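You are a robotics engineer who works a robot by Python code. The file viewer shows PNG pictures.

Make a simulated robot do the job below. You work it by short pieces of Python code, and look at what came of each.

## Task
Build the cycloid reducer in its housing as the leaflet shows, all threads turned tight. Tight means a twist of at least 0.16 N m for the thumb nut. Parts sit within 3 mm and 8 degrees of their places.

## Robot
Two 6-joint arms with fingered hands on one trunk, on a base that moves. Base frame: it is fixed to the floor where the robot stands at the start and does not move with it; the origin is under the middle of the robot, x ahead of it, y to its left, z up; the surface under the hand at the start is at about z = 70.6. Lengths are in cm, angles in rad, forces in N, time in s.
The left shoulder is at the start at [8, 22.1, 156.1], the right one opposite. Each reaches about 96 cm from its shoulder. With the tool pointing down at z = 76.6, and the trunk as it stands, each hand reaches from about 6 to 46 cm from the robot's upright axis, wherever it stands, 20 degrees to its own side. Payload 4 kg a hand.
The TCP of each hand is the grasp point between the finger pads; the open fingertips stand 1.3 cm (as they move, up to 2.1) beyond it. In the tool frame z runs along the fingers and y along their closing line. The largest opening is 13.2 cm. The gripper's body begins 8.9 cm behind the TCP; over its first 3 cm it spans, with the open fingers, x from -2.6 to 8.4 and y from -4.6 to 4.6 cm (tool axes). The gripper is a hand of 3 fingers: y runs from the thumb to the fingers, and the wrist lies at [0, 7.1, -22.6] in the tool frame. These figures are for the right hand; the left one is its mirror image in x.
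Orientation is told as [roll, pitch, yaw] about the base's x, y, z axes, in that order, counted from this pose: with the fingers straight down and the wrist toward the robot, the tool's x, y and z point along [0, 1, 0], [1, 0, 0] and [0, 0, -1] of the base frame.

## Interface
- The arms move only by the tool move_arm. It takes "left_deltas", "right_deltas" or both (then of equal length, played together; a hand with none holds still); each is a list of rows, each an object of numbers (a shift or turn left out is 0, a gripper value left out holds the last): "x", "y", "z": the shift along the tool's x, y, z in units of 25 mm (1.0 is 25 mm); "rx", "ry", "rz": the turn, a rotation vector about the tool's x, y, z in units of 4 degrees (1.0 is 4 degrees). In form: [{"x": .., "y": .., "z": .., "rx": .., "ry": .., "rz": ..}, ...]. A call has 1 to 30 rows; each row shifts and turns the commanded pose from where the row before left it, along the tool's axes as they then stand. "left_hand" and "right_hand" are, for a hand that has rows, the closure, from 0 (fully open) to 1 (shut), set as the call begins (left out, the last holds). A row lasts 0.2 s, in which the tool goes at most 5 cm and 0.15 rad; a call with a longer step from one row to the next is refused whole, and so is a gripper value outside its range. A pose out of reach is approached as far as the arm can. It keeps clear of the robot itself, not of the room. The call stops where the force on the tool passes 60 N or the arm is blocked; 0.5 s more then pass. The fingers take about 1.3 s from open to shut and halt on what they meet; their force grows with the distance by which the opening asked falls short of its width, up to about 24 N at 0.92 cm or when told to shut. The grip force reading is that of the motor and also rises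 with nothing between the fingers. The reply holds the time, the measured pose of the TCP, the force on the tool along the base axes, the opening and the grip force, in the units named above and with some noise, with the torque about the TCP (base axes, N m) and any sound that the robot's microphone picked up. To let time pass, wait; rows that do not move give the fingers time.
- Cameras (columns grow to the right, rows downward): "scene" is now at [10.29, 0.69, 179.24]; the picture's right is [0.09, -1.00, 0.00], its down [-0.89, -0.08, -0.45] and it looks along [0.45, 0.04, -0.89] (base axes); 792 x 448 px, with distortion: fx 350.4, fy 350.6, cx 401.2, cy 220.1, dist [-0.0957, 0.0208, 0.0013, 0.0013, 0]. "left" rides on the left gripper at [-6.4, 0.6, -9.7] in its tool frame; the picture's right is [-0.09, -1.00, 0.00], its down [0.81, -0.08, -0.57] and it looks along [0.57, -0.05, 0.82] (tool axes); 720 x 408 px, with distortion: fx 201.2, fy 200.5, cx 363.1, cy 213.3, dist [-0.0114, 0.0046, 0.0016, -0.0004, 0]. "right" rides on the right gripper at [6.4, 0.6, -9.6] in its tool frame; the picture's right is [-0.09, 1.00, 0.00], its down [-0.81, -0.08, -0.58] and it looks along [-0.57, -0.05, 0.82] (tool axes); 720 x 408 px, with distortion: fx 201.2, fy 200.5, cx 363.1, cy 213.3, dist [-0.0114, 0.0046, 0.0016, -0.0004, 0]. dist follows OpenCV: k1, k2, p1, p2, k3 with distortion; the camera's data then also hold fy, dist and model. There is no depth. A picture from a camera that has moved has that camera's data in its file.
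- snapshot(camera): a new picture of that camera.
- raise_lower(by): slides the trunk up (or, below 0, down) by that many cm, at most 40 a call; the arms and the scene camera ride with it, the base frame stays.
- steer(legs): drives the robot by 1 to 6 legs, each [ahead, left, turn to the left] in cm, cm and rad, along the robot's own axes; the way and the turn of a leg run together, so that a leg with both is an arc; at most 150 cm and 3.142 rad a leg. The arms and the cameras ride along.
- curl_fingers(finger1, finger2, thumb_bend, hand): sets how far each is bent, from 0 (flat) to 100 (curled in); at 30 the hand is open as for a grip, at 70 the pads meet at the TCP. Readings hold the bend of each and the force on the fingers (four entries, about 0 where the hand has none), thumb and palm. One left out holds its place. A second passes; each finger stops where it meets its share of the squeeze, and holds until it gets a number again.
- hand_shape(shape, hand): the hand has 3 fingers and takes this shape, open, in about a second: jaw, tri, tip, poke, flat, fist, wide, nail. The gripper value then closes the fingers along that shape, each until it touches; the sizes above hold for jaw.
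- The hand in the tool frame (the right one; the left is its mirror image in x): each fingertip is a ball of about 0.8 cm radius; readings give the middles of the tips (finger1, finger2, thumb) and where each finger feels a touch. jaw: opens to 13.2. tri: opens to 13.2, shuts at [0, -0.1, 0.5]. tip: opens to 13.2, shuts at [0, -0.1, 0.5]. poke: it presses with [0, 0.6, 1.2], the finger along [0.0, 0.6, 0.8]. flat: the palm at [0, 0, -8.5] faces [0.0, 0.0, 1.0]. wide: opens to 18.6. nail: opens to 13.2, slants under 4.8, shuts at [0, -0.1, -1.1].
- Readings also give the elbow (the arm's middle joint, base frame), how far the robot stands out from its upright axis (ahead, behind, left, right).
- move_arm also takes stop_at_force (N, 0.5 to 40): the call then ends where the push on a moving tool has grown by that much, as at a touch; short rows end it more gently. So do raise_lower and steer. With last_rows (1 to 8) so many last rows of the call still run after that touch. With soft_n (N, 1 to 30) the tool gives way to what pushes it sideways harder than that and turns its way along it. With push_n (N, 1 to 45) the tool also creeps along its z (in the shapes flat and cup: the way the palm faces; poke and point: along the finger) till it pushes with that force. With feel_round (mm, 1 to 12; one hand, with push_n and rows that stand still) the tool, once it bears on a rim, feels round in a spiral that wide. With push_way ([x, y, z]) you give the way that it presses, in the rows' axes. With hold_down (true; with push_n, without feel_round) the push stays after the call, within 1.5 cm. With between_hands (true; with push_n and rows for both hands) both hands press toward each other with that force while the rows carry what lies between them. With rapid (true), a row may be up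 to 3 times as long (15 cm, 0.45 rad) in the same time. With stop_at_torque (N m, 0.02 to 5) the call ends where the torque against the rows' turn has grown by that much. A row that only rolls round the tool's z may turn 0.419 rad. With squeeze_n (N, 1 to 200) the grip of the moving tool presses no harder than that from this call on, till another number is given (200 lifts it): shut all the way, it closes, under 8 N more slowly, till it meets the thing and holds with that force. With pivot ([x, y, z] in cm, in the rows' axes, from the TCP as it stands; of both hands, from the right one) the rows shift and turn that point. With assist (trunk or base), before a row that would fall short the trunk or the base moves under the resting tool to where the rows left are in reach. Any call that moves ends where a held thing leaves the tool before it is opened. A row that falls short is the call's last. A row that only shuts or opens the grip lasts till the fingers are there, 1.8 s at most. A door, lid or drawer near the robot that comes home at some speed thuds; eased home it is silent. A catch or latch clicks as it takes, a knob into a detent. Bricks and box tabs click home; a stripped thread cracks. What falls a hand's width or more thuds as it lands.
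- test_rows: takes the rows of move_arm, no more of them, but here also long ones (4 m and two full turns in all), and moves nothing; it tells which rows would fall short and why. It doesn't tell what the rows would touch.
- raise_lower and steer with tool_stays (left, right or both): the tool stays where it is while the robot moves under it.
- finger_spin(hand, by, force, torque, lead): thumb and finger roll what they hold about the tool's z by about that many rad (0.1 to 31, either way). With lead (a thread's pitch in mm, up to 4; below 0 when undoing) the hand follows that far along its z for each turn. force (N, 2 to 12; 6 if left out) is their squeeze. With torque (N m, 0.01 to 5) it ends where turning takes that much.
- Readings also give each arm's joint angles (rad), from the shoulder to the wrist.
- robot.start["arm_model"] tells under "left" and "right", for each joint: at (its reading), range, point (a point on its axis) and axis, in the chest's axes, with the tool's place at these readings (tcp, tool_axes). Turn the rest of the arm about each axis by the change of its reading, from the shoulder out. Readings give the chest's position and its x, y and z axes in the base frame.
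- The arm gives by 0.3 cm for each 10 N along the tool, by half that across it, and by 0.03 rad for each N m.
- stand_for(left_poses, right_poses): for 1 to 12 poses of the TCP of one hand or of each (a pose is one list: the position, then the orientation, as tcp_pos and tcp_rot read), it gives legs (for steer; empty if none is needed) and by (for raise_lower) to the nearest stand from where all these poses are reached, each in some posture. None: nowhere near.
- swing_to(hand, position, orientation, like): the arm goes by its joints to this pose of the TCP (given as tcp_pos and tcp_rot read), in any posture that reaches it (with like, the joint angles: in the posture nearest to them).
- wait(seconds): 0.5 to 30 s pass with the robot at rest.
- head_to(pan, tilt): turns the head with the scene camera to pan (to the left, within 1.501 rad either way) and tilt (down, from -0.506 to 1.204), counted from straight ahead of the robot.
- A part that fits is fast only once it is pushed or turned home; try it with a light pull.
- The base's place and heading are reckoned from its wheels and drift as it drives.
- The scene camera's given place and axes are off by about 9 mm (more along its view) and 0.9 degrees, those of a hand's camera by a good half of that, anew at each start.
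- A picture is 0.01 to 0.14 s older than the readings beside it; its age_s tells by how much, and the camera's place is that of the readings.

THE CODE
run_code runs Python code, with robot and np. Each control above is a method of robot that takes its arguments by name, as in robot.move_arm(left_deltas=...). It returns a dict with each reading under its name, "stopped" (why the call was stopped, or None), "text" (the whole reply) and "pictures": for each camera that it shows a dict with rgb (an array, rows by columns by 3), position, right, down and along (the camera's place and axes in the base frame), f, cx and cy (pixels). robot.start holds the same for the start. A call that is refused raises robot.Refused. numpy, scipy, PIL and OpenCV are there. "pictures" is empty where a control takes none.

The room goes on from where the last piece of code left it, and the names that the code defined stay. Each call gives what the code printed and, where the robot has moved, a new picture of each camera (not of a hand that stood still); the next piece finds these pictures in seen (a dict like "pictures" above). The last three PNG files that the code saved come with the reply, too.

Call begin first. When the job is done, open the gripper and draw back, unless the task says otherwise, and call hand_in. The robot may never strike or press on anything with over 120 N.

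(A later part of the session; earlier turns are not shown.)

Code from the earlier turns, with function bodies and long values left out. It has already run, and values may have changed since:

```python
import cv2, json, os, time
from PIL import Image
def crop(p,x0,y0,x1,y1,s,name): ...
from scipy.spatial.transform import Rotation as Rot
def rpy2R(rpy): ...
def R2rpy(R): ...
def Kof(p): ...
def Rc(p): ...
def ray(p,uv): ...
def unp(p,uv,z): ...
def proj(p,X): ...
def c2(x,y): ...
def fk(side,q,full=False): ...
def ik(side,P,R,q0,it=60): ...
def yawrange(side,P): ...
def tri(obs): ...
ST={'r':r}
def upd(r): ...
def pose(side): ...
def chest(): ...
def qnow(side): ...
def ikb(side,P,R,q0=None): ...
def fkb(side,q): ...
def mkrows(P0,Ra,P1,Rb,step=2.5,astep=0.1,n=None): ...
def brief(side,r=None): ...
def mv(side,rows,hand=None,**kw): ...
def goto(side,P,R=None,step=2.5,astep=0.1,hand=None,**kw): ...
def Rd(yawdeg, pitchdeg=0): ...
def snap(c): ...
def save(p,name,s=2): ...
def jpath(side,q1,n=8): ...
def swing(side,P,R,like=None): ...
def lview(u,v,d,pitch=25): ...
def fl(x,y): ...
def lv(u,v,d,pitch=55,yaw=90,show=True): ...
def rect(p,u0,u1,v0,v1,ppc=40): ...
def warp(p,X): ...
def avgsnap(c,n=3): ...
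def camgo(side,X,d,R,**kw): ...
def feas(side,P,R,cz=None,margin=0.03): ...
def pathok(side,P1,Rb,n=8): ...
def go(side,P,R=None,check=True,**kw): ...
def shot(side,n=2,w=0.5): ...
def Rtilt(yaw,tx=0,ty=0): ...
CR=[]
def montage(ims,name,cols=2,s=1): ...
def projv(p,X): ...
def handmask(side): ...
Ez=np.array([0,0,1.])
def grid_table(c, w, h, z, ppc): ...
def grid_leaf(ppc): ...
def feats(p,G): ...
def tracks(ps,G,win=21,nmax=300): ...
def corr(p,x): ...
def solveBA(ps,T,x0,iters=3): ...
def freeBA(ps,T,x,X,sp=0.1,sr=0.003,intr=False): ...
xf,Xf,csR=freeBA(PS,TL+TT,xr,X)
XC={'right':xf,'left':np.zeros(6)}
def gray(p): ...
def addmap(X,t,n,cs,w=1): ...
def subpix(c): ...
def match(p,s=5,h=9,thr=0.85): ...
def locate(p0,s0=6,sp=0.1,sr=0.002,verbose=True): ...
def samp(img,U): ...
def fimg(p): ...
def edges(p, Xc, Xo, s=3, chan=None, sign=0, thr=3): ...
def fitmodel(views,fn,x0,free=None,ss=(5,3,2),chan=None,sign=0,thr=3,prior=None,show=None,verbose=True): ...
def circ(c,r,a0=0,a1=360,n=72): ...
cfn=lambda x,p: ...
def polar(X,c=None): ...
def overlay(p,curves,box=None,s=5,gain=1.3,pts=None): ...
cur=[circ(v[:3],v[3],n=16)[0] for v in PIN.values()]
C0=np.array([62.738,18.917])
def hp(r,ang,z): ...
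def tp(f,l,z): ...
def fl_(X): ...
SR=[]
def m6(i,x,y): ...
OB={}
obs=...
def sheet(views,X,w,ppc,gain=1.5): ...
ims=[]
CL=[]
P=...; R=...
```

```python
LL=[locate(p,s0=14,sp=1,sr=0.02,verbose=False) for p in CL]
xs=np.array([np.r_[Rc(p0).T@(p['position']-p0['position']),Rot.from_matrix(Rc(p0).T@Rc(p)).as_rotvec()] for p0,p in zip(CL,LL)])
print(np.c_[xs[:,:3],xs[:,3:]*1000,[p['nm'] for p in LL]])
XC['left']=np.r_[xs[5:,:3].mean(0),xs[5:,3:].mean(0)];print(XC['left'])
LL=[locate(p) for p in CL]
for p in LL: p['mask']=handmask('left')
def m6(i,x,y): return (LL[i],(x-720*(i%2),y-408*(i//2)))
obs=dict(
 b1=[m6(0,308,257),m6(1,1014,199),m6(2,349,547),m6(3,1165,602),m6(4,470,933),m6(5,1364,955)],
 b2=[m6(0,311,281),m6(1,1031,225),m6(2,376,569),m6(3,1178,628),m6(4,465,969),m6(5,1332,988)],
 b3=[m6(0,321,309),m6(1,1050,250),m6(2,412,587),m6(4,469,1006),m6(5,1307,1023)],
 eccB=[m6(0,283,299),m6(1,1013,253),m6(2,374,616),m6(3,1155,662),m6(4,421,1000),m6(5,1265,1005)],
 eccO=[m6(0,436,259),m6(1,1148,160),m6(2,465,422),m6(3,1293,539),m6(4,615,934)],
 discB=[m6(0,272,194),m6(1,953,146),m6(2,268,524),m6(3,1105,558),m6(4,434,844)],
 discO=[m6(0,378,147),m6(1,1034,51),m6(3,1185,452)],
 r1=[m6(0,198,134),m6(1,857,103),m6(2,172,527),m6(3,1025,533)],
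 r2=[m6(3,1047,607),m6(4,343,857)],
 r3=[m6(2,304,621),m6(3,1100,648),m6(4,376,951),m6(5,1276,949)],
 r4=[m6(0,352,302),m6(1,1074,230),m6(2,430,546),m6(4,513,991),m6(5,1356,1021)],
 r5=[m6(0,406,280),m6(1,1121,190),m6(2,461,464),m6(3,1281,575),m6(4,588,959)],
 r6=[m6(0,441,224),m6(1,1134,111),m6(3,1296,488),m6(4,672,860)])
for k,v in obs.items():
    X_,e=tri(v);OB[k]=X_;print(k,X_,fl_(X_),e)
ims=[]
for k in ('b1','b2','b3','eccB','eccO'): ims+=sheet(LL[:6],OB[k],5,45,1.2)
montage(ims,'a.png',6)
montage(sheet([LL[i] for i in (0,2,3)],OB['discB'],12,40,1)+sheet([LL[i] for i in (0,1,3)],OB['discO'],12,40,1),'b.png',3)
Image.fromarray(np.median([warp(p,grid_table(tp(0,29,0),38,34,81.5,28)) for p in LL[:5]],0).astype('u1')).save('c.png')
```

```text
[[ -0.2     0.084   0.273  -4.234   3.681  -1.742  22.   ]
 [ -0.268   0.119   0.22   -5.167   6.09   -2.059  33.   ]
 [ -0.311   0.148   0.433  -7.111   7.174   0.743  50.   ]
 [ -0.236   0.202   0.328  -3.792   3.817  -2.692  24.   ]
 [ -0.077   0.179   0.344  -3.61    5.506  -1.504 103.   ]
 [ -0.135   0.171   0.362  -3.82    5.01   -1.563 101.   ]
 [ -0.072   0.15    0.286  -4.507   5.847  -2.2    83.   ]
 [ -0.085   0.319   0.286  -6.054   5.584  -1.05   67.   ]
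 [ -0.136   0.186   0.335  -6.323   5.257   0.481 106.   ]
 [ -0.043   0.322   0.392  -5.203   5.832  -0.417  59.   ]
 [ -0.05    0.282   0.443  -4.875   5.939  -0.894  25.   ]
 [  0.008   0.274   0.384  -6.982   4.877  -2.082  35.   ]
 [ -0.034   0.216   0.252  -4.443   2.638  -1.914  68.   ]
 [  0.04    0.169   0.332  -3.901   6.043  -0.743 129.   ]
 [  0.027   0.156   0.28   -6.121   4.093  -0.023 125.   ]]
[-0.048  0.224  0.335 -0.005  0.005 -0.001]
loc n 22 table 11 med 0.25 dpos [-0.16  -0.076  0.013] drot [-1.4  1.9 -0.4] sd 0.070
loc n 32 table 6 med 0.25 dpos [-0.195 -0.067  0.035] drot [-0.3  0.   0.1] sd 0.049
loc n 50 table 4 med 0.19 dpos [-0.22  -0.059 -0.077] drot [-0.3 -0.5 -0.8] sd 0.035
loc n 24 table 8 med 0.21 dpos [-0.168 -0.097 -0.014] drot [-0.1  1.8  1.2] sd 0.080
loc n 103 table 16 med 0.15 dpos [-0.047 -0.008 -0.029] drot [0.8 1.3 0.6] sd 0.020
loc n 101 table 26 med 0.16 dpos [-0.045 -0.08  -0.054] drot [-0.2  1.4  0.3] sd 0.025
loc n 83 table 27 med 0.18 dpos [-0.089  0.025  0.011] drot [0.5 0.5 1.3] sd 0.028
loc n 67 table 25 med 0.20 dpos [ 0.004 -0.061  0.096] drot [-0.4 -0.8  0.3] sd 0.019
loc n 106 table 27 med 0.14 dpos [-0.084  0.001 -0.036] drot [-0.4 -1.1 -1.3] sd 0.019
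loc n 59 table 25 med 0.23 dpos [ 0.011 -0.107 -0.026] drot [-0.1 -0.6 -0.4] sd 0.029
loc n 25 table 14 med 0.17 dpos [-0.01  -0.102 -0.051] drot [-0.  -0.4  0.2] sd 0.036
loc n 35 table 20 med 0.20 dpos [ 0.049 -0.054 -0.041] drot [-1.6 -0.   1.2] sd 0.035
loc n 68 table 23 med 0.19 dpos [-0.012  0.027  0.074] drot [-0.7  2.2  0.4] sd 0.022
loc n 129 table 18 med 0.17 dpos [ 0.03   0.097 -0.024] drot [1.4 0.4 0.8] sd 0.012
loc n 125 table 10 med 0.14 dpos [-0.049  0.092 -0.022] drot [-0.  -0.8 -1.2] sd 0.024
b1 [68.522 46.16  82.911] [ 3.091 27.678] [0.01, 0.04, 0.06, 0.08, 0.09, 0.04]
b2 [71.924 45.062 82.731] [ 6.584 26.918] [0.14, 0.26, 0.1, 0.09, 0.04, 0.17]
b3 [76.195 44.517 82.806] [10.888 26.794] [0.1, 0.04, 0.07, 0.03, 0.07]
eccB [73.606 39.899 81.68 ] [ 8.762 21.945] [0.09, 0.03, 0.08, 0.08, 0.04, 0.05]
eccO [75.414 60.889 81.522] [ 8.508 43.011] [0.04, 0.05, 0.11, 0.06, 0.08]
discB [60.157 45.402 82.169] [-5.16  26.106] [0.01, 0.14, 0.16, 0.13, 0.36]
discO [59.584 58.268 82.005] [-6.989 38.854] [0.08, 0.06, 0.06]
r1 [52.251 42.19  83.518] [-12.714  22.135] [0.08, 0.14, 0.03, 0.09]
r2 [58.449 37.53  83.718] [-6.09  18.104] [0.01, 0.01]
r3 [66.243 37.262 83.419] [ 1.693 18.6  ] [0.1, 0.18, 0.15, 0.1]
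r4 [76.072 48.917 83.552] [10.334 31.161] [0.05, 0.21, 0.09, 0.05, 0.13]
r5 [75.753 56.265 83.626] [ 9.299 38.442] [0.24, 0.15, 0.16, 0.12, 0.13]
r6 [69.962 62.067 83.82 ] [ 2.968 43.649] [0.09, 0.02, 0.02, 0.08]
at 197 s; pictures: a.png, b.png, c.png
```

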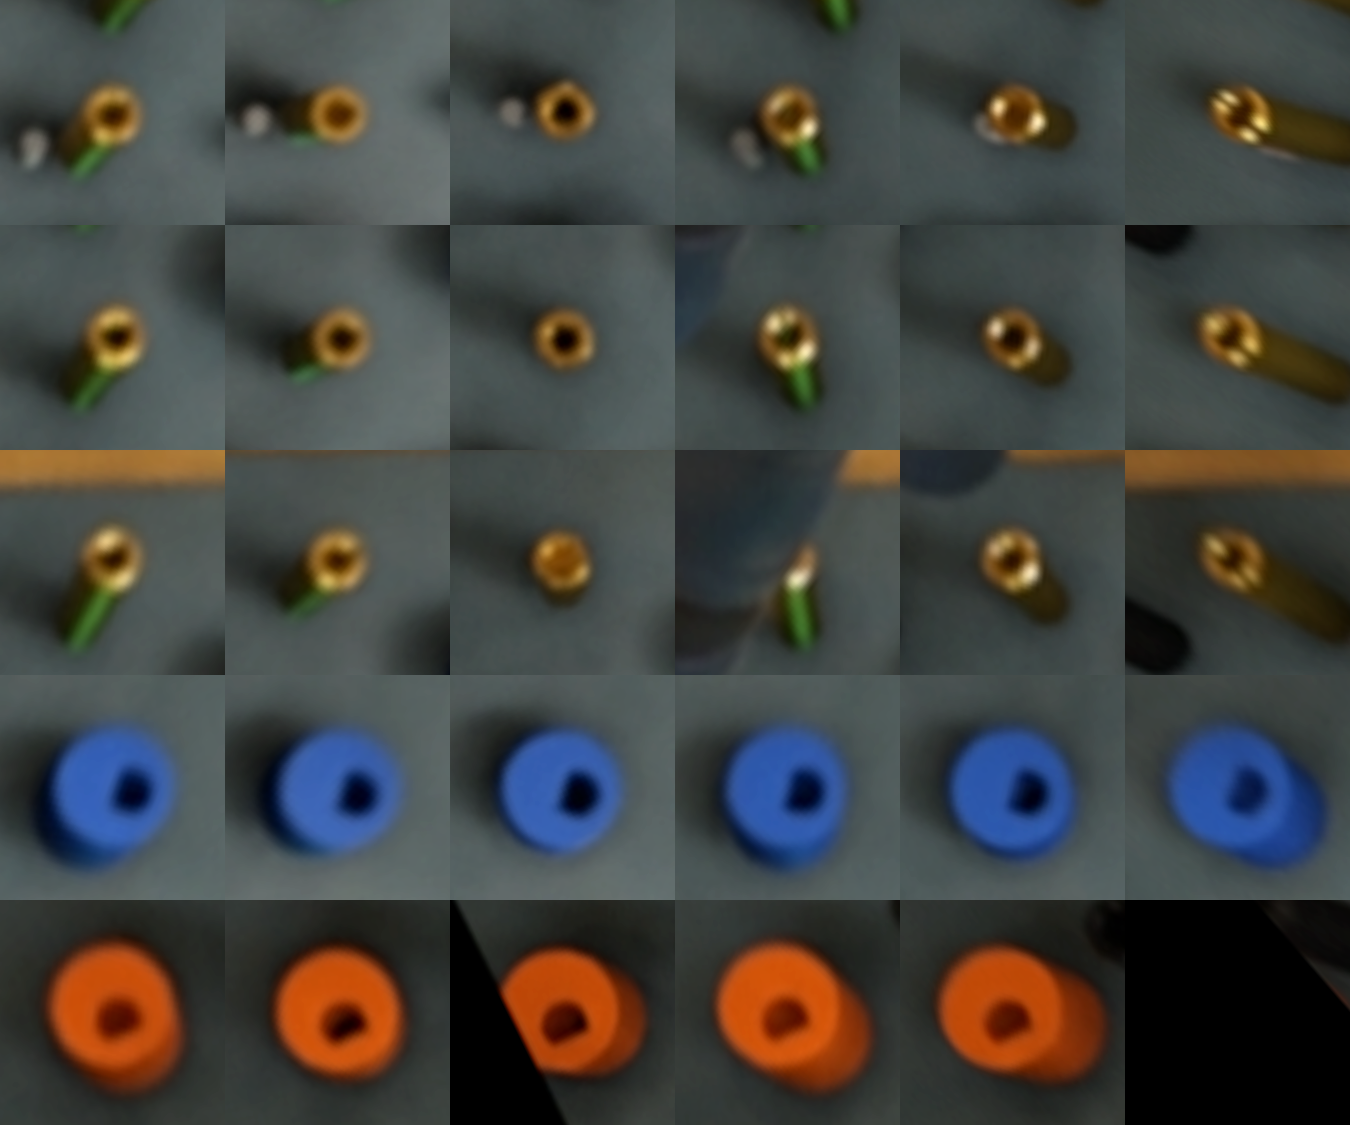

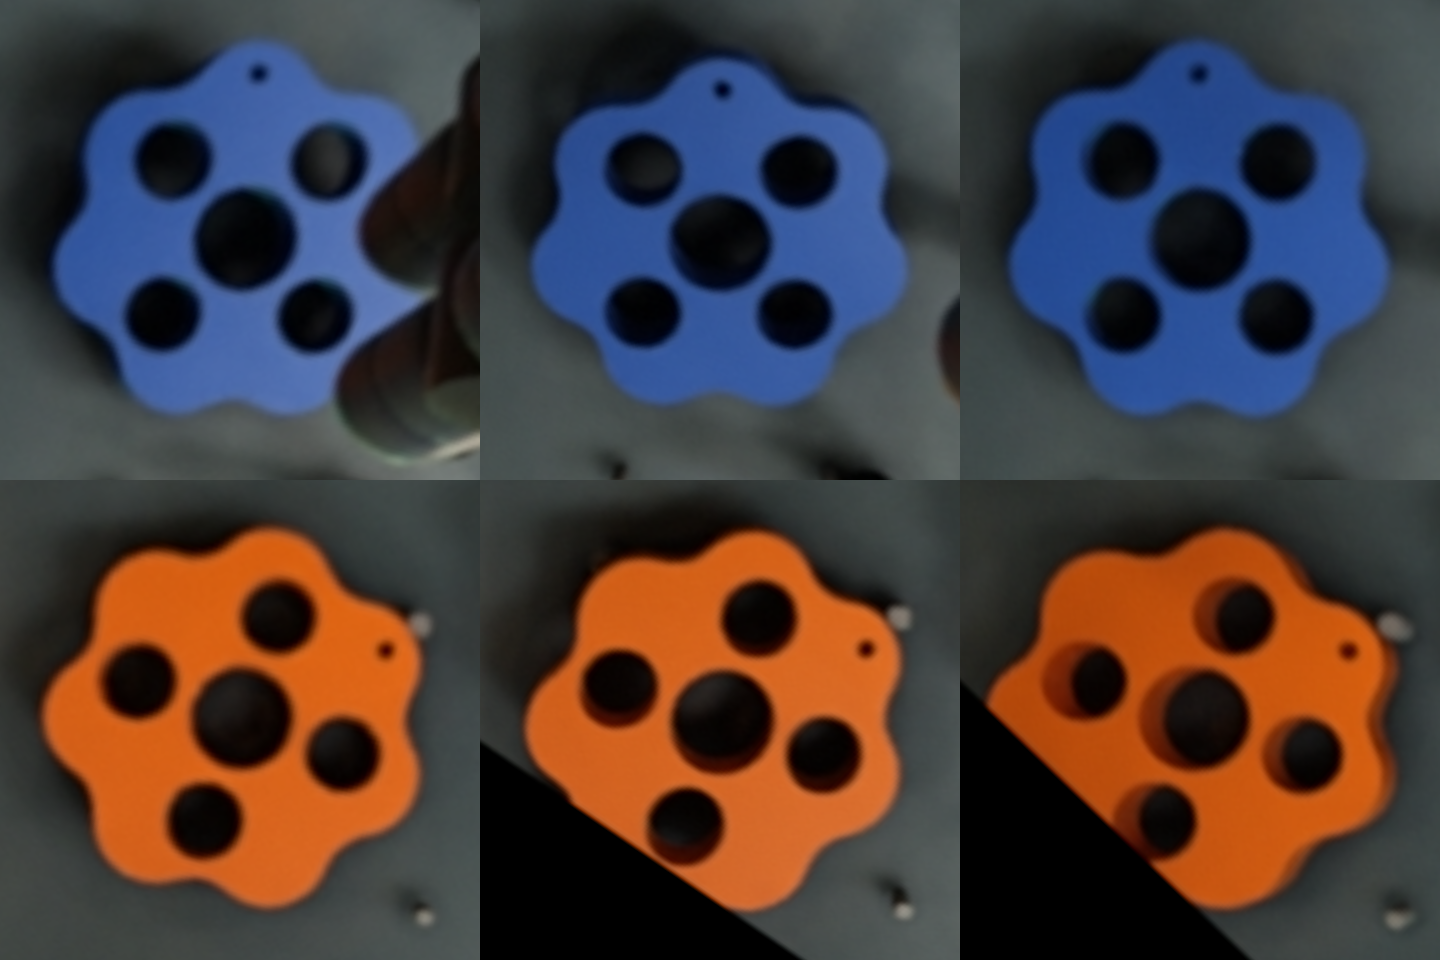

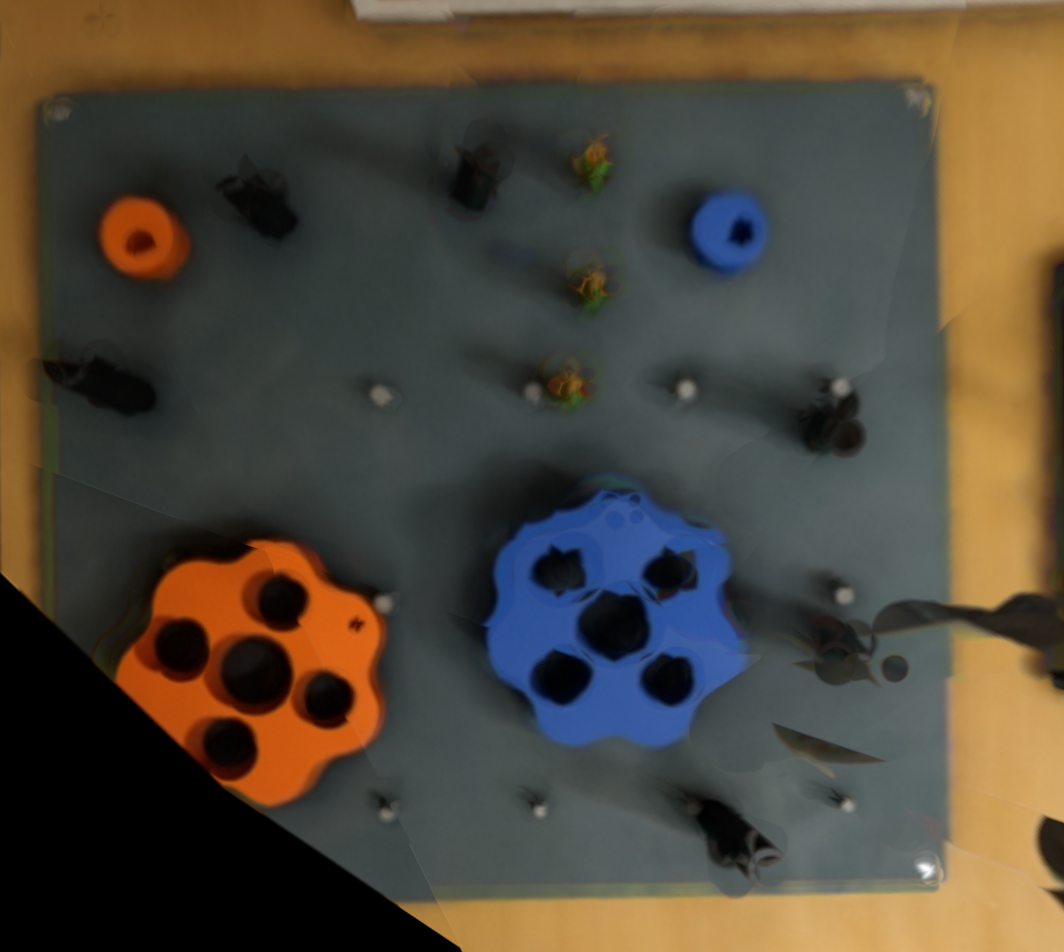

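```python
def look(side,n=2,w=0.5,verbose=False):
    p=locate(shot(side,n,w),verbose=verbose);p['q']=qnow(side)
    P,R=p['tcp'];dR=Rot.from_rotvec(p['drot']).as_matrix()
    p['true']=(p['position']+dR@(P-p['nom']['position']),dR@R);return p
def nudge(side,d,n=1,**kw):
    P,R=pose(side);v=R.T@np.array(d,float)/2.5/n
    return mv(side,[dict(x=float(v[0]),y=float(v[1]),z=float(v[2]))]*n,**kw)
go('left',tp(0,0,94),Rd(-130))
p=look('left');P0=p['tcp'][0].copy();print(P0-tp(0,0,94));cmd=np.zeros(3);q0=p['q'];LOG=[]
for d in [(0,0,-.5),(0,0,-.5),(0,0,-.5),(0,0,-.5),(.1,0,0),(.1,0,0),(.1,0,0),(-.1,0,0),(-.1,0,0),(-.1,0,0),(0,.1,0),(0,.1,0),(0,-.1,0),(0,-.1,0),(0,0,.5),(0,0,.5),(0,0,-.5),(0,0,-.5),(0,0,0),(0,0,0)]:
    nudge('left',d);cmd+=d;p=look('left',1)
    print(d,'read-cmd',p['tcp'][0]-P0-cmd,'true-cmd',p['true'][0]-P0-cmd,'true-read',p['true'][0]-p['tcp'][0],np.round((p['q']-q0)*1000));q0=p['q']
```

```text
[0.122 0.043 0.1  ]
(0, 0, -0.5) read-cmd [ 0.   -0.13  0.05] true-cmd [-0.113 -0.128 -0.05 ] true-read [-0.113  0.002 -0.1  ] [ -1.   0.   0. -16.   1.  10.   9.]
(0, 0, -0.5) read-cmd [ 0.01 -0.06  0.06] true-cmd [ 0.039 -0.133  0.142] true-read [ 0.029 -0.073  0.082] [ -2.   2.   0. -15.   0.   9.  11.]
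(0, 0, -0.5) read-cmd [-0.08 -0.05 -0.04] true-cmd [-0.048 -0.114  0.009] true-read [ 0.032 -0.064  0.049] [  2.  -2.   0. -16.   0.  14.  10.]
(0, 0, -0.5) read-cmd [-0.02 -0.04 -0.18] true-cmd [-0.035  0.011 -0.221] true-read [-0.015  0.051 -0.041] [ -2.   2.   0. -17.   0.  12.  11.]
(0.1, 0, 0) read-cmd [-0.01 -0.22 -0.03] true-cmd [-0.026 -0.294 -0.029] true-read [-0.016 -0.074  0.001] [ 2.  1.  0. -2.  0.  0.  0.]
(0.1, 0, 0) read-cmd [ 0.03 -0.1  -0.05] true-cmd [ 0.018 -0.115 -0.026] true-read [-0.012 -0.015  0.024] [ 1.  2.  0. -2.  2.  2. -2.]
(0.1, 0, 0) read-cmd [ 0.07 -0.16  0.03] true-cmd [ 0.056 -0.203 -0.001] true-read [-0.014 -0.043 -0.031] [ 2.  2.  0. -3.  0.  2.  0.]
(-0.1, 0, 0) read-cmd [-0.12 -0.1  -0.05] true-cmd [-0.148 -0.091 -0.048] true-read [-0.028  0.009  0.002] [-2.  0.  0.  3. -2. -2.  0.]
(-0.1, 0, 0) read-cmd [-0.05 -0.11 -0.01] true-cmd [-0.215 -0.196 -0.023] true-read [-0.165 -0.086 -0.013] [ 0. -4.  0.  5.  0. -2. -2.]
(-0.1, 0, 0) read-cmd [-0.   -0.05 -0.02] true-cmd [ 0.007 -0.149 -0.074] true-read [ 0.007 -0.099 -0.054] [-1. -1.  0.  2.  0. -1.  2.]
(0, 0.1, 0) read-cmd [-0.04  0.02 -0.02] true-cmd [-0.154 -0.031  0.082] true-read [-0.114 -0.051  0.102] [ 1. -6.  0.  7.  0. -2. -4.]
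(0, 0.1, 0) read-cmd [-0.06  0.01 -0.05] true-cmd [-0.108  0.039 -0.099] true-read [-0.048  0.029 -0.049] [ 2. -1.  0.  2.  0.  2.  0.]
(0, -0.1, 0) read-cmd [-0.08  0.02 -0.01] true-cmd [-0.105 -0.035 -0.02 ] true-read [-0.025 -0.055 -0.01 ] [-2.  3.  0. -4.  0. -2.  0.]
(0, -0.1, 0) read-cmd [ 0.05  0.12 -0.03] true-cmd [ 0.089  0.041 -0.015] true-read [ 0.039 -0.079  0.015] [-1.  2.  0.  0.  0.  0.  2.]
(0, 0, 0.5) read-cmd [-0.03 -0.13 -0.06] true-cmd [-0.11  -0.14  -0.068] true-read [-0.08  -0.01  -0.008] [  0.   0.   0.  14.   0. -12.  -9.]
(0, 0, 0.5) read-cmd [-0.13  0.05 -0.04] true-cmd [-0.226  0.094 -0.072] true-read [-0.096  0.044 -0.032] [  0.   0.   0.  12.   0. -11.  -8.]
(0, 0, -0.5) read-cmd [-0.   -0.06 -0.09] true-cmd [-0.187 -0.134 -0.202] true-read [-0.187 -0.074 -0.112] [  0.   2.   0. -15.   0.  12.   8.]
(0, 0, -0.5) read-cmd [-0.05 -0.14 -0.05] true-cmd [ 0.006 -0.206 -0.119] true-read [ 0.056 -0.066 -0.069] [ -2.  -2.   0. -14.   0.  11.  11.]
(0, 0, 0) read-cmd [-0.05 -0.13 -0.05] true-cmd [ 0.008 -0.193 -0.117] true-read [ 0.058 -0.063 -0.067] [0. 0. 0. 2. 0. 0. 0.]
(0, 0, 0) read-cmd [-0.05 -0.13 -0.05] true-cmd [ 0.006 -0.192 -0.119] true-read [ 0.056 -0.062 -0.069] [ 0.  0.  0. -2.  0.  0.  0.]
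at 222 s; pictures: scene, left
```

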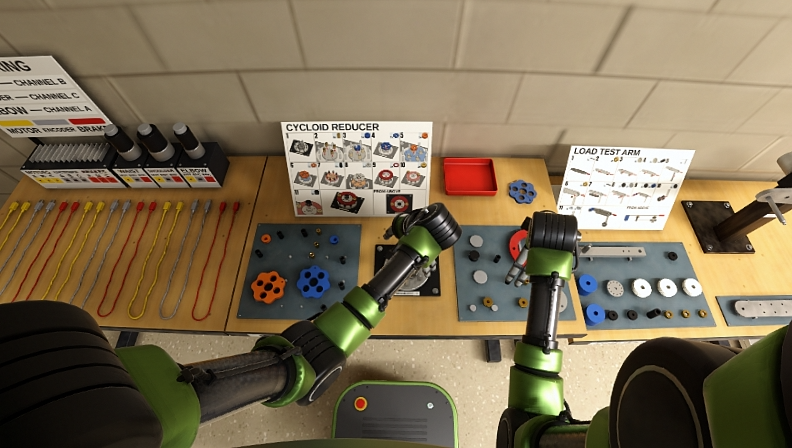

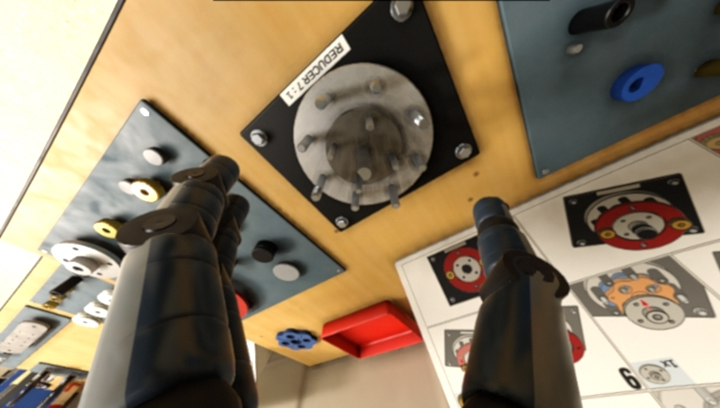

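```python
for S_ in (CL,CR):
    A=np.array([np.r_[p['tcp'][1].T@(p['position']-p['tcp'][0]),1000*Rot.from_matrix((S_[0]['tcp'][1].T@Rc(S_[0])).T@p['tcp'][1].T@Rc(p)).as_rotvec()] for p in S_]);print(A)
a=gray(CL[5])
for p in CL[6:]:
    c=cv2.matchTemplate(gray(p)[205:265,110:210],a[212:258,117:203],cv2.TM_CCOEFF_NORMED);print(subpix(c))
```

```text
[[-6.31   0.483 -9.568  0.    -0.     0.   ]
 [-6.403  0.423 -9.562 -1.459  0.158  0.15 ]
 [-6.478  0.471 -9.578 -2.826 -0.602  0.666]
 [-6.449  0.521 -9.732 -2.221 -0.586  1.363]
 [-6.414  0.638 -9.513 -0.606 -0.788  2.437]
 [-6.458  0.469 -9.763 -2.034 -1.634  1.023]
 [-6.506  0.485 -9.477 -1.966 -1.942  0.793]
 [-6.598  0.566 -9.372 -2.473 -0.125 -0.522]
 [-6.386  0.542 -9.697 -1.197 -0.696 -0.814]
 [-6.446  0.632 -9.625 -1.749 -2.662  0.55 ]
 [-6.284  0.696 -9.638 -3.809 -0.733  0.304]
 [-6.282  0.787 -9.536  0.111 -1.921  0.651]
 [-6.457  0.615 -9.437 -1.051 -1.657 -0.189]
 [-6.418  0.581 -9.681 -2.918 -4.338 -0.169]
 [-6.273  0.622 -9.534 -4.431 -2.204  0.748]]
[[ 6.56   0.636 -9.657 -0.     0.     0.   ]
 [ 6.459  0.743 -9.539  0.093 -3.019 -1.347]
 [ 6.423  0.528 -9.667  0.663 -1.784 -0.108]
 [ 6.489  0.6   -9.788  0.467 -3.661 -1.219]
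 [ 6.455  0.677 -9.677  0.719 -2.5    2.702]
 [ 6.412  0.646 -9.645  2.279 -0.738 -0.431]
 [ 6.416  0.697 -9.385  0.126 -3.129 -1.546]
 [ 6.391  0.475 -9.464  2.24  -1.6   -1.568]
 [ 6.639  0.644 -9.782 -1.032 -0.577  0.97 ]
 [ 6.402  0.6   -9.813  1.349 -0.938  3.833]]
(np.float32(0.8210291), np.float64(6.807885771757956), np.float64(8.038765831562738))
(np.float32(0.4866575), np.float64(5.6955788072275695), np.float64(7.835180911204275))
None
None
None
None
None
None
None
at 222 s; pictures: none, as the robot has not moved
```

```python
MT={}
def setmount(side,ps):
    t=np.mean([p['tcp'][1].T@(p['position']-p['tcp'][0]) for p in ps],0);R=Rot.from_matrix([p['tcp'][1].T@Rc(p) for p in ps]).mean().as_matrix();MT[side]=(t,R)
    print(side,t,np.std([p['tcp'][1].T@(p['position']-p['tcp'][0]) for p in ps],0),R.T)
setmount('left',LL[5:]);setmount('right',csR[:10])
def truetcp(p):
    t,Rm=MT[p['side']];R=Rc(p)@Rm.T;return p['position']-R@t,R
def look(side,n=2,w=0.5,verbose=False):
    p=locate(shot(side,n,w),verbose=verbose);p['q']=qnow(side);p['true']=truetcp(p);p['read']=ST['r'];return p
p=look('left');P0,Ra=p['true'];cmd=np.zeros(3)
for d in [(0,0,.5),(0,0,.5),(0,0,-.5),(0,0,-.5),(.1,0,0),(.1,0,0),(.03,0,0),(-.1,0,0),(-.1,0,0),(0,.1,0),(0,.1,0),(0,-.1,0),(0,-.1,0),(0,0,-1),(0,0,0)]:
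    nudge('left',d);cmd+=d;p=look('left',1)
    print(d,'true-cmd',p['true'][0]-P0-cmd,np.round(1000*Rot.from_matrix(p['true'][1]@Ra.T).as_rotvec(),1),'true-read',p['true'][0]-p['tcp'][0])
```

```text
left [-6.032  0.613 -9.431] [0.129 0.068 0.085] [[-0.096 -0.995 -0.002]
 [ 0.811 -0.077 -0.58 ]
 [ 0.577 -0.057  0.815]]
right [  7.147   0.85  -10.089] [0.062 0.053 0.076] [[-0.089  0.996 -0.004]
 [-0.815 -0.075 -0.575]
 [-0.573 -0.048  0.818]]
(0, 0, 0.5) true-cmd [0.018 0.105 0.038] [ 0.  0. -0.] true-read [0.052 0.016 0.097]
(0, 0, 0.5) true-cmd [0.014 0.046 0.014] [-0.1  0.7 -0. ] true-read [-0.092 -0.093  0.003]
(0, 0, -0.5) true-cmd [-0.005  0.081  0.035] [ 0.   0.1 -0.1] true-read [-0.011 -0.078 -0.106]
(0, 0, -0.5) true-cmd [0.045 0.026 0.003] [0.5 0.5 0.2] true-read [-0.081  0.127  0.073]
(0.1, 0, 0) true-cmd [ 0.116  0.056 -0.025] [0.3 0.7 0.3] true-read [-0.001 -0.054 -0.026]
(0.1, 0, 0) true-cmd [ 0.098  0.093 -0.052] [0.3 0.1 0.2] true-read [-0.058 -0.107  0.047]
(0.03, 0, 0) true-cmd [ 0.064  0.096 -0.057] [0.4 0.2 0.1] true-read [-0.062 -0.114  0.052]
(-0.1, 0, 0) true-cmd [ 0.164  0.094 -0.057] [0.3 0.2 0.1] true-read [-0.062 -0.116  0.052]
(-0.1, 0, 0) true-cmd [ 0.077  0.067 -0.114] [0.5 0.4 0.1] true-read [0.071 0.007 0.066]
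(0, 0.1, 0) true-cmd [ 0.073 -0.005 -0.081] [0.5 0.5 0.2] true-read [0.076 0.006 0.069]
(0, 0.1, 0) true-cmd [ 0.076  0.023 -0.062] [0.6 0.2 0.2] true-read [-0.031  0.073 -0.023]
(0, -0.1, 0) true-cmd [ 0.062  0.043 -0.026] [0.7 0.3 0.2] true-read [0.056 0.024 0.083]
(0, -0.1, 0) true-cmd [ 0.045  0.021 -0.038] [0.2 0.2 0. ] true-read [-0.051  0.021  0.031]
(0, 0, -1) true-cmd [0.036 0.048 0.011] [ 0.  -0.1 -0. ] true-read [-0.12  -0.042  0.04 ]
(0, 0, 0) true-cmd [0.034 0.051 0.01 ] [ 0.1 -0.  -0. ] true-read [-0.112 -0.038  0.039]
at 238 s; pictures: scene, left
```

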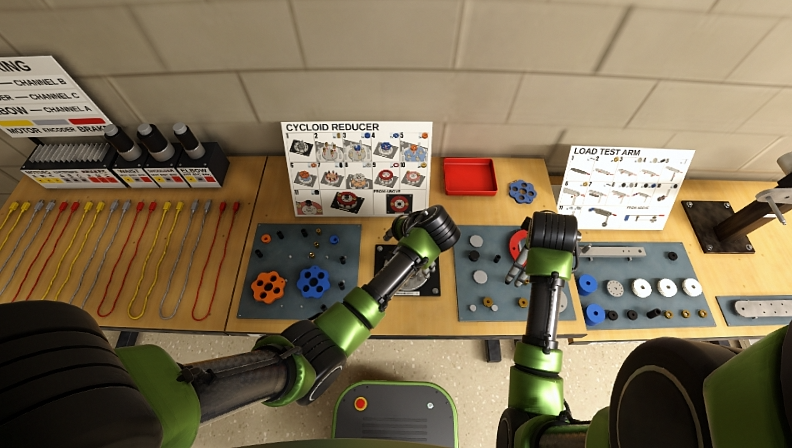

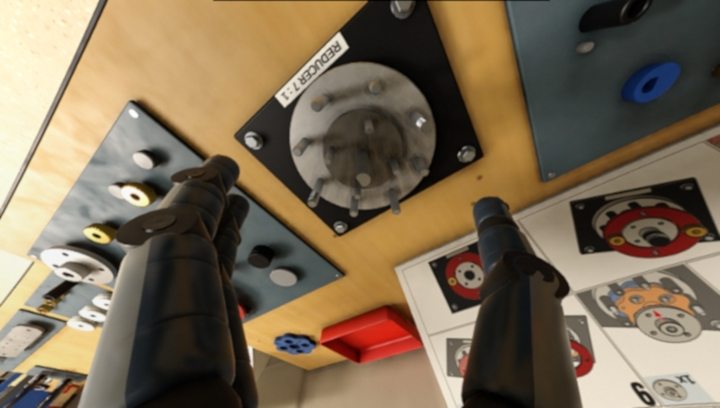

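```python
OBS_R=(tp(0,-19,92),Rtilt(175,0,-28))
print(pathok('right',*OBS_R))
go('right',*OBS_R)
upd(robot.hand_shape(shape='tip',hand='left'))
go('left',tp(0,0,92),Rd(-180),hand=0.85)
pl=look('left');po=look('right',verbose=True)
P,R=pl['true'];tips=np.array(ST['r']['left_fingertips']);print(tips)
cur=[np.array([P+R@t]) for t in tips]+[np.array([P+R@np.array([0,y,z]) for y in np.arange(-6,6.1,1) for z in np.arange(-9,1.1,1)])]
Image.fromarray(overlay(po,cur,s=5)).save('a.png')
a=[np.array([P+R@t]) for t in tips]
Image.fromarray(overlay(pl,a+[P+R@t+0.8*(circ([0,0,0],1)[0]@Rc(pl).T) for t in tips],box=(260,130,460,300),s=5,gain=2)).save('b.png')
```

```text
(False, array([ 0.235, -0.151,  0.   ,  1.923,  0.164, -1.082, -3.002]))
Traceback (most recent call last):
  File "code35", line 4, in <module>
    go('right',*OBS_R)
    ~~^^^^^^^^^^^^^^^^
  File "code19", line 13, in go
    if not ok: raise RuntimeError('path not ok %s %s'%(P,q))
               ^^^^^^^^^^^^^^^^^^^^^^^^^^^^^^^^^^^^^^^^^^^^^
RuntimeError: path not ok [60.879  0.008 92.   ] [ 0.235 -0.151  0.     1.923  0.164 -1.082 -3.002]
at 238 s; pictures: none, as the robot has not moved
```

```python
OBS_R=(tp(-8,-17,92),Rtilt(150,0,-25))
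print(pathok('right',*OBS_R))
go('right',*OBS_R)
upd(robot.hand_shape(shape='tip',hand='left'))
go('left',tp(0,0,92),Rd(-195),hand=0.85)
pl=look('left');po=look('right',verbose=True)
P,R=pl['true'];tips=np.array(ST['r']['left_fingertips']);print(tips)
cur=[np.array([P+R@t]) for t in tips]+[np.array([P+R@np.array([0,y,z]) for y in np.arange(-6,6.1,1) for z in np.arange(-9,1.1,1)])]
Image.fromarray(overlay(po,cur,s=5)).save('a.png')
a=[np.array([P+R@t]) for t in tips]
Image.fromarray(overlay(pl,a+[P+R@t+0.8*(circ([0,0,0],1)[0]@Rc(pl).T) for t in tips],box=(260,130,460,300),s=5,gain=2)).save('b.png')
```

```text
(True, array([ 0.105, -0.428,  0.   ,  1.994,  0.049, -0.764, -2.583]))
loc n 151 table 15 med 0.11 dpos [0.129 0.16  0.236] drot [-2.7  2.6  0.7] sd 0.040
[[-1.26  1.78  0.47]
 [ 1.22  1.86  0.46]
 [-0.02 -1.97  0.43]]
at 245 s; pictures: scene, right, left, a.png, b.png
```

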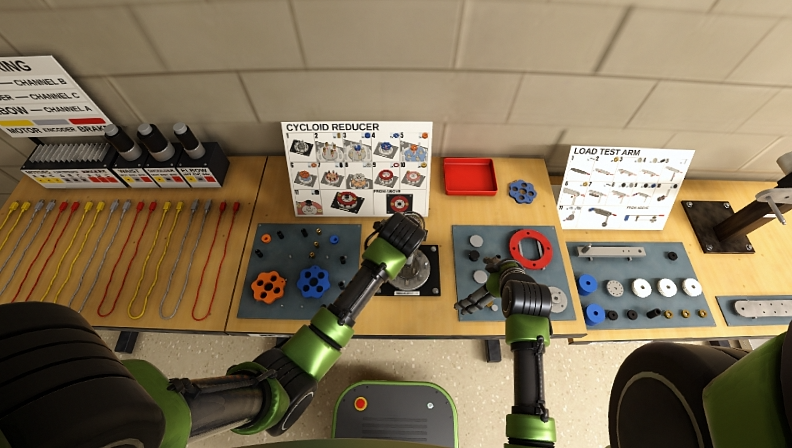

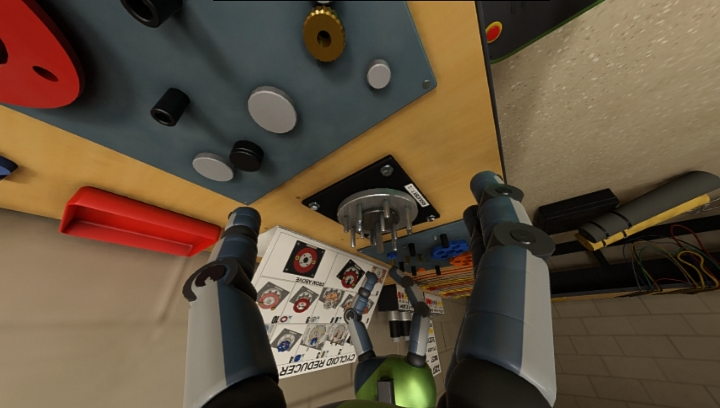

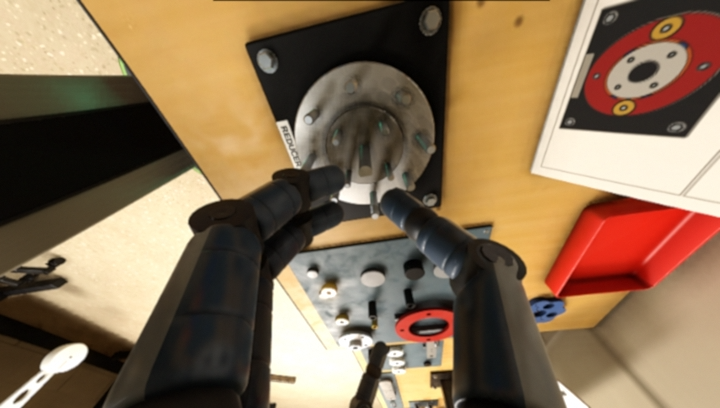

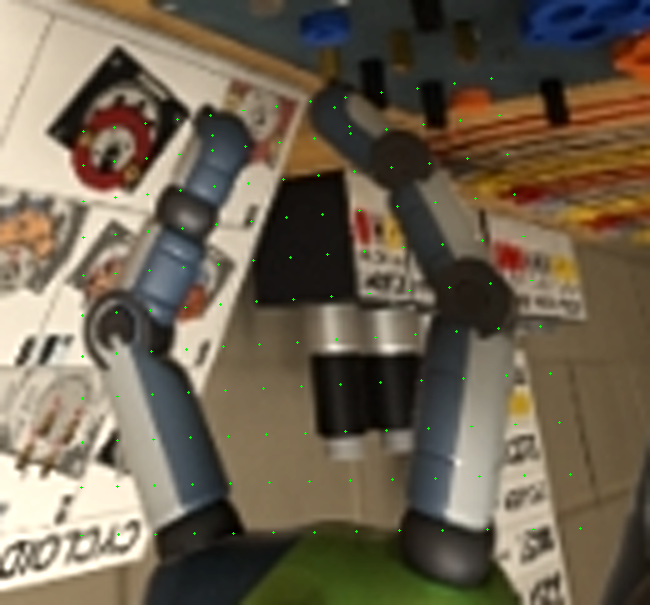

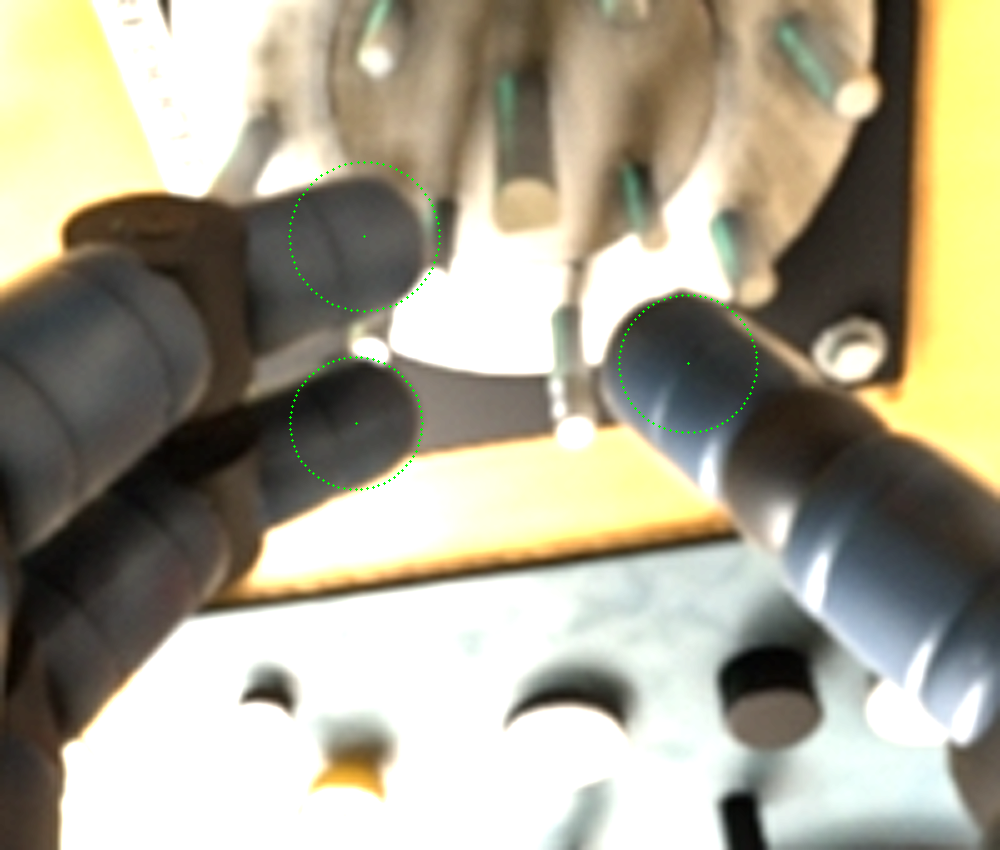

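```python
def fspheres(yf,yt):
    S=[]
    for x in (1.2,-1.2):
        for t in np.linspace(0,1,5): S.append([x,yf+1.7*t,0.5-1.4*t,0.8+0.15*t])
        for t in np.linspace(0.25,1,4): S.append([x,yf+1.7+1.5*t,-0.9-3.1*t,1.0])
    for t in np.linspace(0,1,9): S.append([0,yt-2.4*t,0.42-4.4*t,0.85+0.25*t])
    return np.array(S)
def clear(P,R,w,obst,who=False):
    S=fspheres(w/2+0.8,-w/2-0.88);Cw=S[:,:3]@R.T+P;best=(9,None)
    for k,(x,y,r,zt) in obst.items():
        dr=np.maximum(np.hypot(Cw[:,0]-x,Cw[:,1]-y)-r,0);dz=np.maximum(Cw[:,2]-zt,0);d=(np.hypot(dr,dz)-S[:,3]).min()
        if d<best[0]: best=(round(float(d),2),k)
    return best if who else best[0]
PZ={'o%d'%k:hp(5.2,45*k,[86.6,85.1,85.95,85.1][k%4]) for k in range(8)}
PZ.update({'i%d'%k:hp(2.7,45+90*k,86.0) for k in range(4)});PZ['s']=hp(0,0,88.2)
HOB={k:(v[0],v[1],{'o':.4,'i':.3,'s':.5}[k[0]],v[2]) for k,v in PZ.items()};HOB['carrier']=(C0[0],C0[1],3.6,83.0)
MOB={k:(v[0],v[1],{'b':.6,'r':.7,'e':1.4,'d':5.0,'n':1.3,'k':1.4,'h':3.7}[k[0]] if k!='ring' else 6.4,v[2]) for k,v in OB.items()}
for i,(x,y) in enumerate(((381,396),(533,392),(686,389),(840,386),(384,603),(844,595),(387,811),(540,809),(847,804))):
    X_=tp((476-y)/28,29+(532-x)/28,81.5);MOB['peg%d'%i]=(X_[0],X_[1],.3,81.55)
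def wo(d,*ks): return {k:v for k,v in d.items() if k not in ks}
def gp(X,R,yo,ztcp): P=np.array(X)-R[:,1]*yo;P[2]=ztcp;return P
yl=range(-90,-200,-15);print(list(yl))
for b in ('b1','b2','b3'):
    print(b,[(clear(gp(OB[b],Rd(y),.34,82.85),Rd(y),2.0,wo(MOB,b)),len(feas('left',gp(OB[b],Rd(y),.34,82.85),Rd(y)))) for y in yl])
for w in (0.55,1.3):
  for k in ('i0','i1','i2','i3'):
    print(w,k,[clear(gp(PZ[k],Rd(y),.34,85.3),Rd(y),w,wo(HOB,k),True) for y in yl])
```

```text
[-90, -105, -120, -135, -150, -165, -180, -195]
b1 [(0.24, 1), (0.33, 1), (0.5, 1), (0.33, 1), (0.34, 1), (0.31, 1), (-0.2, 0), (-0.35, 1)]
b2 [(1.1, 1), (1.17, 1), (0.84, 1), (0.37, 1), (-0.21, 1), (-0.48, 1), (-0.35, 0), (-0.04, 1)]
b3 [(-0.09, 1), (0.39, 1), (1.12, 1), (0.59, 1), (0.14, 1), (0.12, 1), (0.46, 0), (0.16, 1)]
0.55 i0 [(-0.43, 'o0'), (-0.36, 'o0'), (0.03, 'o1'), (-0.4, 'o0'), (-0.39, 'o0'), (-0.24, 's'), (-0.73, 's'), (-1.0, 's')]
0.55 i1 [(-0.73, 's'), (-1.0, 's'), (-0.93, 's'), (-0.43, 'o3'), (-0.99, 's'), (-0.97, 's'), (-0.66, 's'), (-0.19, 's')]
0.55 i2 [(-0.66, 's'), (-0.19, 's'), (-0.21, 'o6'), (-0.03, 'o6'), (0.01, 'o5'), (-0.28, 'o5'), (-0.44, 'o5'), (-0.43, 'o5')]
0.55 i3 [(-0.44, 'o7'), (-0.43, 'o7'), (-0.81, 's'), (-1.01, 's'), (-0.73, 's'), (-0.44, 'o7'), (-0.42, 'o7'), (-0.25, 'o7')]
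1.3 i0 [(-0.6, 'o1'), (-0.59, 'o0'), (-0.02, 'o0'), (-0.61, 'o0'), (-0.49, 'o0'), (-0.29, 'i3'), (-0.69, 's'), (-0.95, 's')]
1.3 i1 [(-0.69, 's'), (-0.95, 's'), (-0.88, 's'), (-0.62, 'o3'), (-0.94, 's'), (-0.92, 's'), (-0.63, 's'), (-0.34, 'i2')]
1.3 i2 [(-0.63, 's'), (-0.34, 'i3'), (-0.45, 'o6'), (-0.37, 'o6'), (0.08, 'o5'), (-0.43, 'o6'), (-0.63, 'o5'), (-0.58, 'o5')]
1.3 i3 [(-0.63, 'o7'), (-0.58, 'o7'), (-0.77, 's'), (-0.97, 's'), (-0.69, 's'), (-0.62, 'o7'), (-0.6, 'o7'), (-0.38, 'o6')]
at 245 s; pictures: none, as the robot has not moved
```

```python
def minz(X,R,ws,yo,obst,c=0.15,z0=84.0):
    for z in np.arange(90,z0,-0.1):
        if min(clear(gp(X,R,yo,z),R,w,obst) for w in ws)<c: return round(z+0.1,1)
    return z0
yl=list(range(-90,-200,-5));print('  ',np.array(yl))
for k in ('i0','i1','i2','i3'): print(k,[float(minz(PZ[k],Rd(y),(0.55,1.3),.34,wo(HOB,k))) for y in yl])
yr=list(range(90,200,5));print('  ',np.array(yr))
for k in ('i0','i1','i2','i3'): print(k,[float(minz(PZ[k],Rd(y),(0.55,1.3),.34,wo(HOB,k))) for y in yr])
```

```text
[ -90  -95 -100 -105 -110 -115 -120 -125 -130 -135 -140 -145 -150 -155 -160 -165 -170 -175 -180 -185 -190 -195]
i0 [86.9, 86.9, 86.8, 86.7, 86.6, 86.3, 86.1, 86.4, 86.6, 86.7, 86.8, 86.9, 89.0, 89.2, 89.3, 89.4, 89.5, 89.5, 89.5, 89.5, 89.4, 89.3]
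i1 [89.5, 89.5, 89.4, 89.3, 89.3, 89.2, 89.1, 88.9, 88.7, 88.6, 88.8, 89.0, 89.1, 89.2, 89.3, 89.4, 89.4, 89.5, 89.5, 89.5, 89.5, 89.4]
i2 [89.5, 89.5, 89.5, 89.4, 89.3, 89.1, 89.0, 86.4, 86.2, 86.1, 85.9, 86.0, 86.1, 86.2, 86.3, 86.4, 86.5, 86.5, 86.5, 86.4, 88.3, 89.1]
i3 [86.8, 86.7, 88.3, 89.1, 89.3, 89.5, 89.5, 89.6, 89.6, 89.6, 89.6, 89.6, 89.5, 89.4, 89.3, 88.9, 86.4, 86.5, 86.5, 86.5, 86.4, 86.4]
   [ 90  95 100 105 110 115 120 125 130 135 140 145 150 155 160 165 170 175 180 185 190 195]
i0 [89.5, 89.5, 89.4, 89.4, 89.3, 89.2, 89.1, 89.0, 88.8, 88.6, 88.7, 88.9, 89.1, 89.2, 89.3, 89.3, 89.4, 89.5, 89.5, 89.5, 89.5, 89.4]
i1 [86.8, 86.9, 86.8, 86.7, 86.6, 86.4, 86.1, 86.3, 86.6, 86.7, 86.8, 86.9, 89.0, 89.1, 89.3, 89.4, 89.5, 89.5, 89.5, 89.5, 89.4, 89.4]
i2 [86.9, 86.8, 86.6, 88.9, 89.3, 89.4, 89.5, 89.6, 89.6, 89.6, 89.6, 89.6, 89.5, 89.5, 89.3, 89.1, 88.3, 86.4, 86.5, 86.5, 86.5, 86.4]
i3 [89.5, 89.5, 89.5, 89.4, 89.3, 89.2, 89.0, 86.4, 86.3, 86.1, 86.0, 85.9, 86.1, 86.2, 86.3, 86.4, 86.4, 86.5, 86.5, 86.5, 86.4, 88.9]
at 245 s; pictures: none, as the robot has not moved
```

```python
def clo(w): return float(np.clip(1-w/13.2,0,1))
R=Rd(-120)
go('left',tp(2,8,93),Rd(-160))
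go('left',gp(OB['b3'],R,.34,91),R,hand=clo(2.2))
go('left',gp(OB['b3'],R,.34,85.5),R)
p=look('left',verbose=True);brief('left');print(p['true'][0],ST['r']['left_fingertips'])
def cylcurves(top,ax,r,L,p=None,n=36):
    ax=np.array(ax)/np.linalg.norm(ax);a=np.cross(ax,[1,0,0.]);a/=np.linalg.norm(a);b=np.cross(ax,a)
    t=np.linspace(0,2*np.pi,n,endpoint=False);c=np.cos(t)[:,None]*a+np.sin(t)[:,None]*b
    return [top+r*c,top-L*ax+r*c]
X_=OB['b3'].copy();X_[2]=82.8
Image.fromarray(overlay(p,cylcurves(X_,Ez,.6,2.25),box=(300,110,430,230),s=8)).save('a.png')
```

```text
loc n 25 table 3 med 0.16 dpos [-0.117 -0.066 -0.095] drot [-1.8 -2.9 -2.5] sd 0.050
left t 251.9 pos [76.29, 44.5, 85.49] rot [-0.001, -0.001, -2.191] F [0.5, 0.6, 0.0] T [0.02, -0.01, 0.0] w 2.09 g 0.0 stop None
[76.127 44.571 85.503] [[-1.16, 1.94, 0.56], [1.19, 1.96, 0.49], [-0.11, -1.94, 0.35]]
at 252 s; pictures: scene, left, a.png
```

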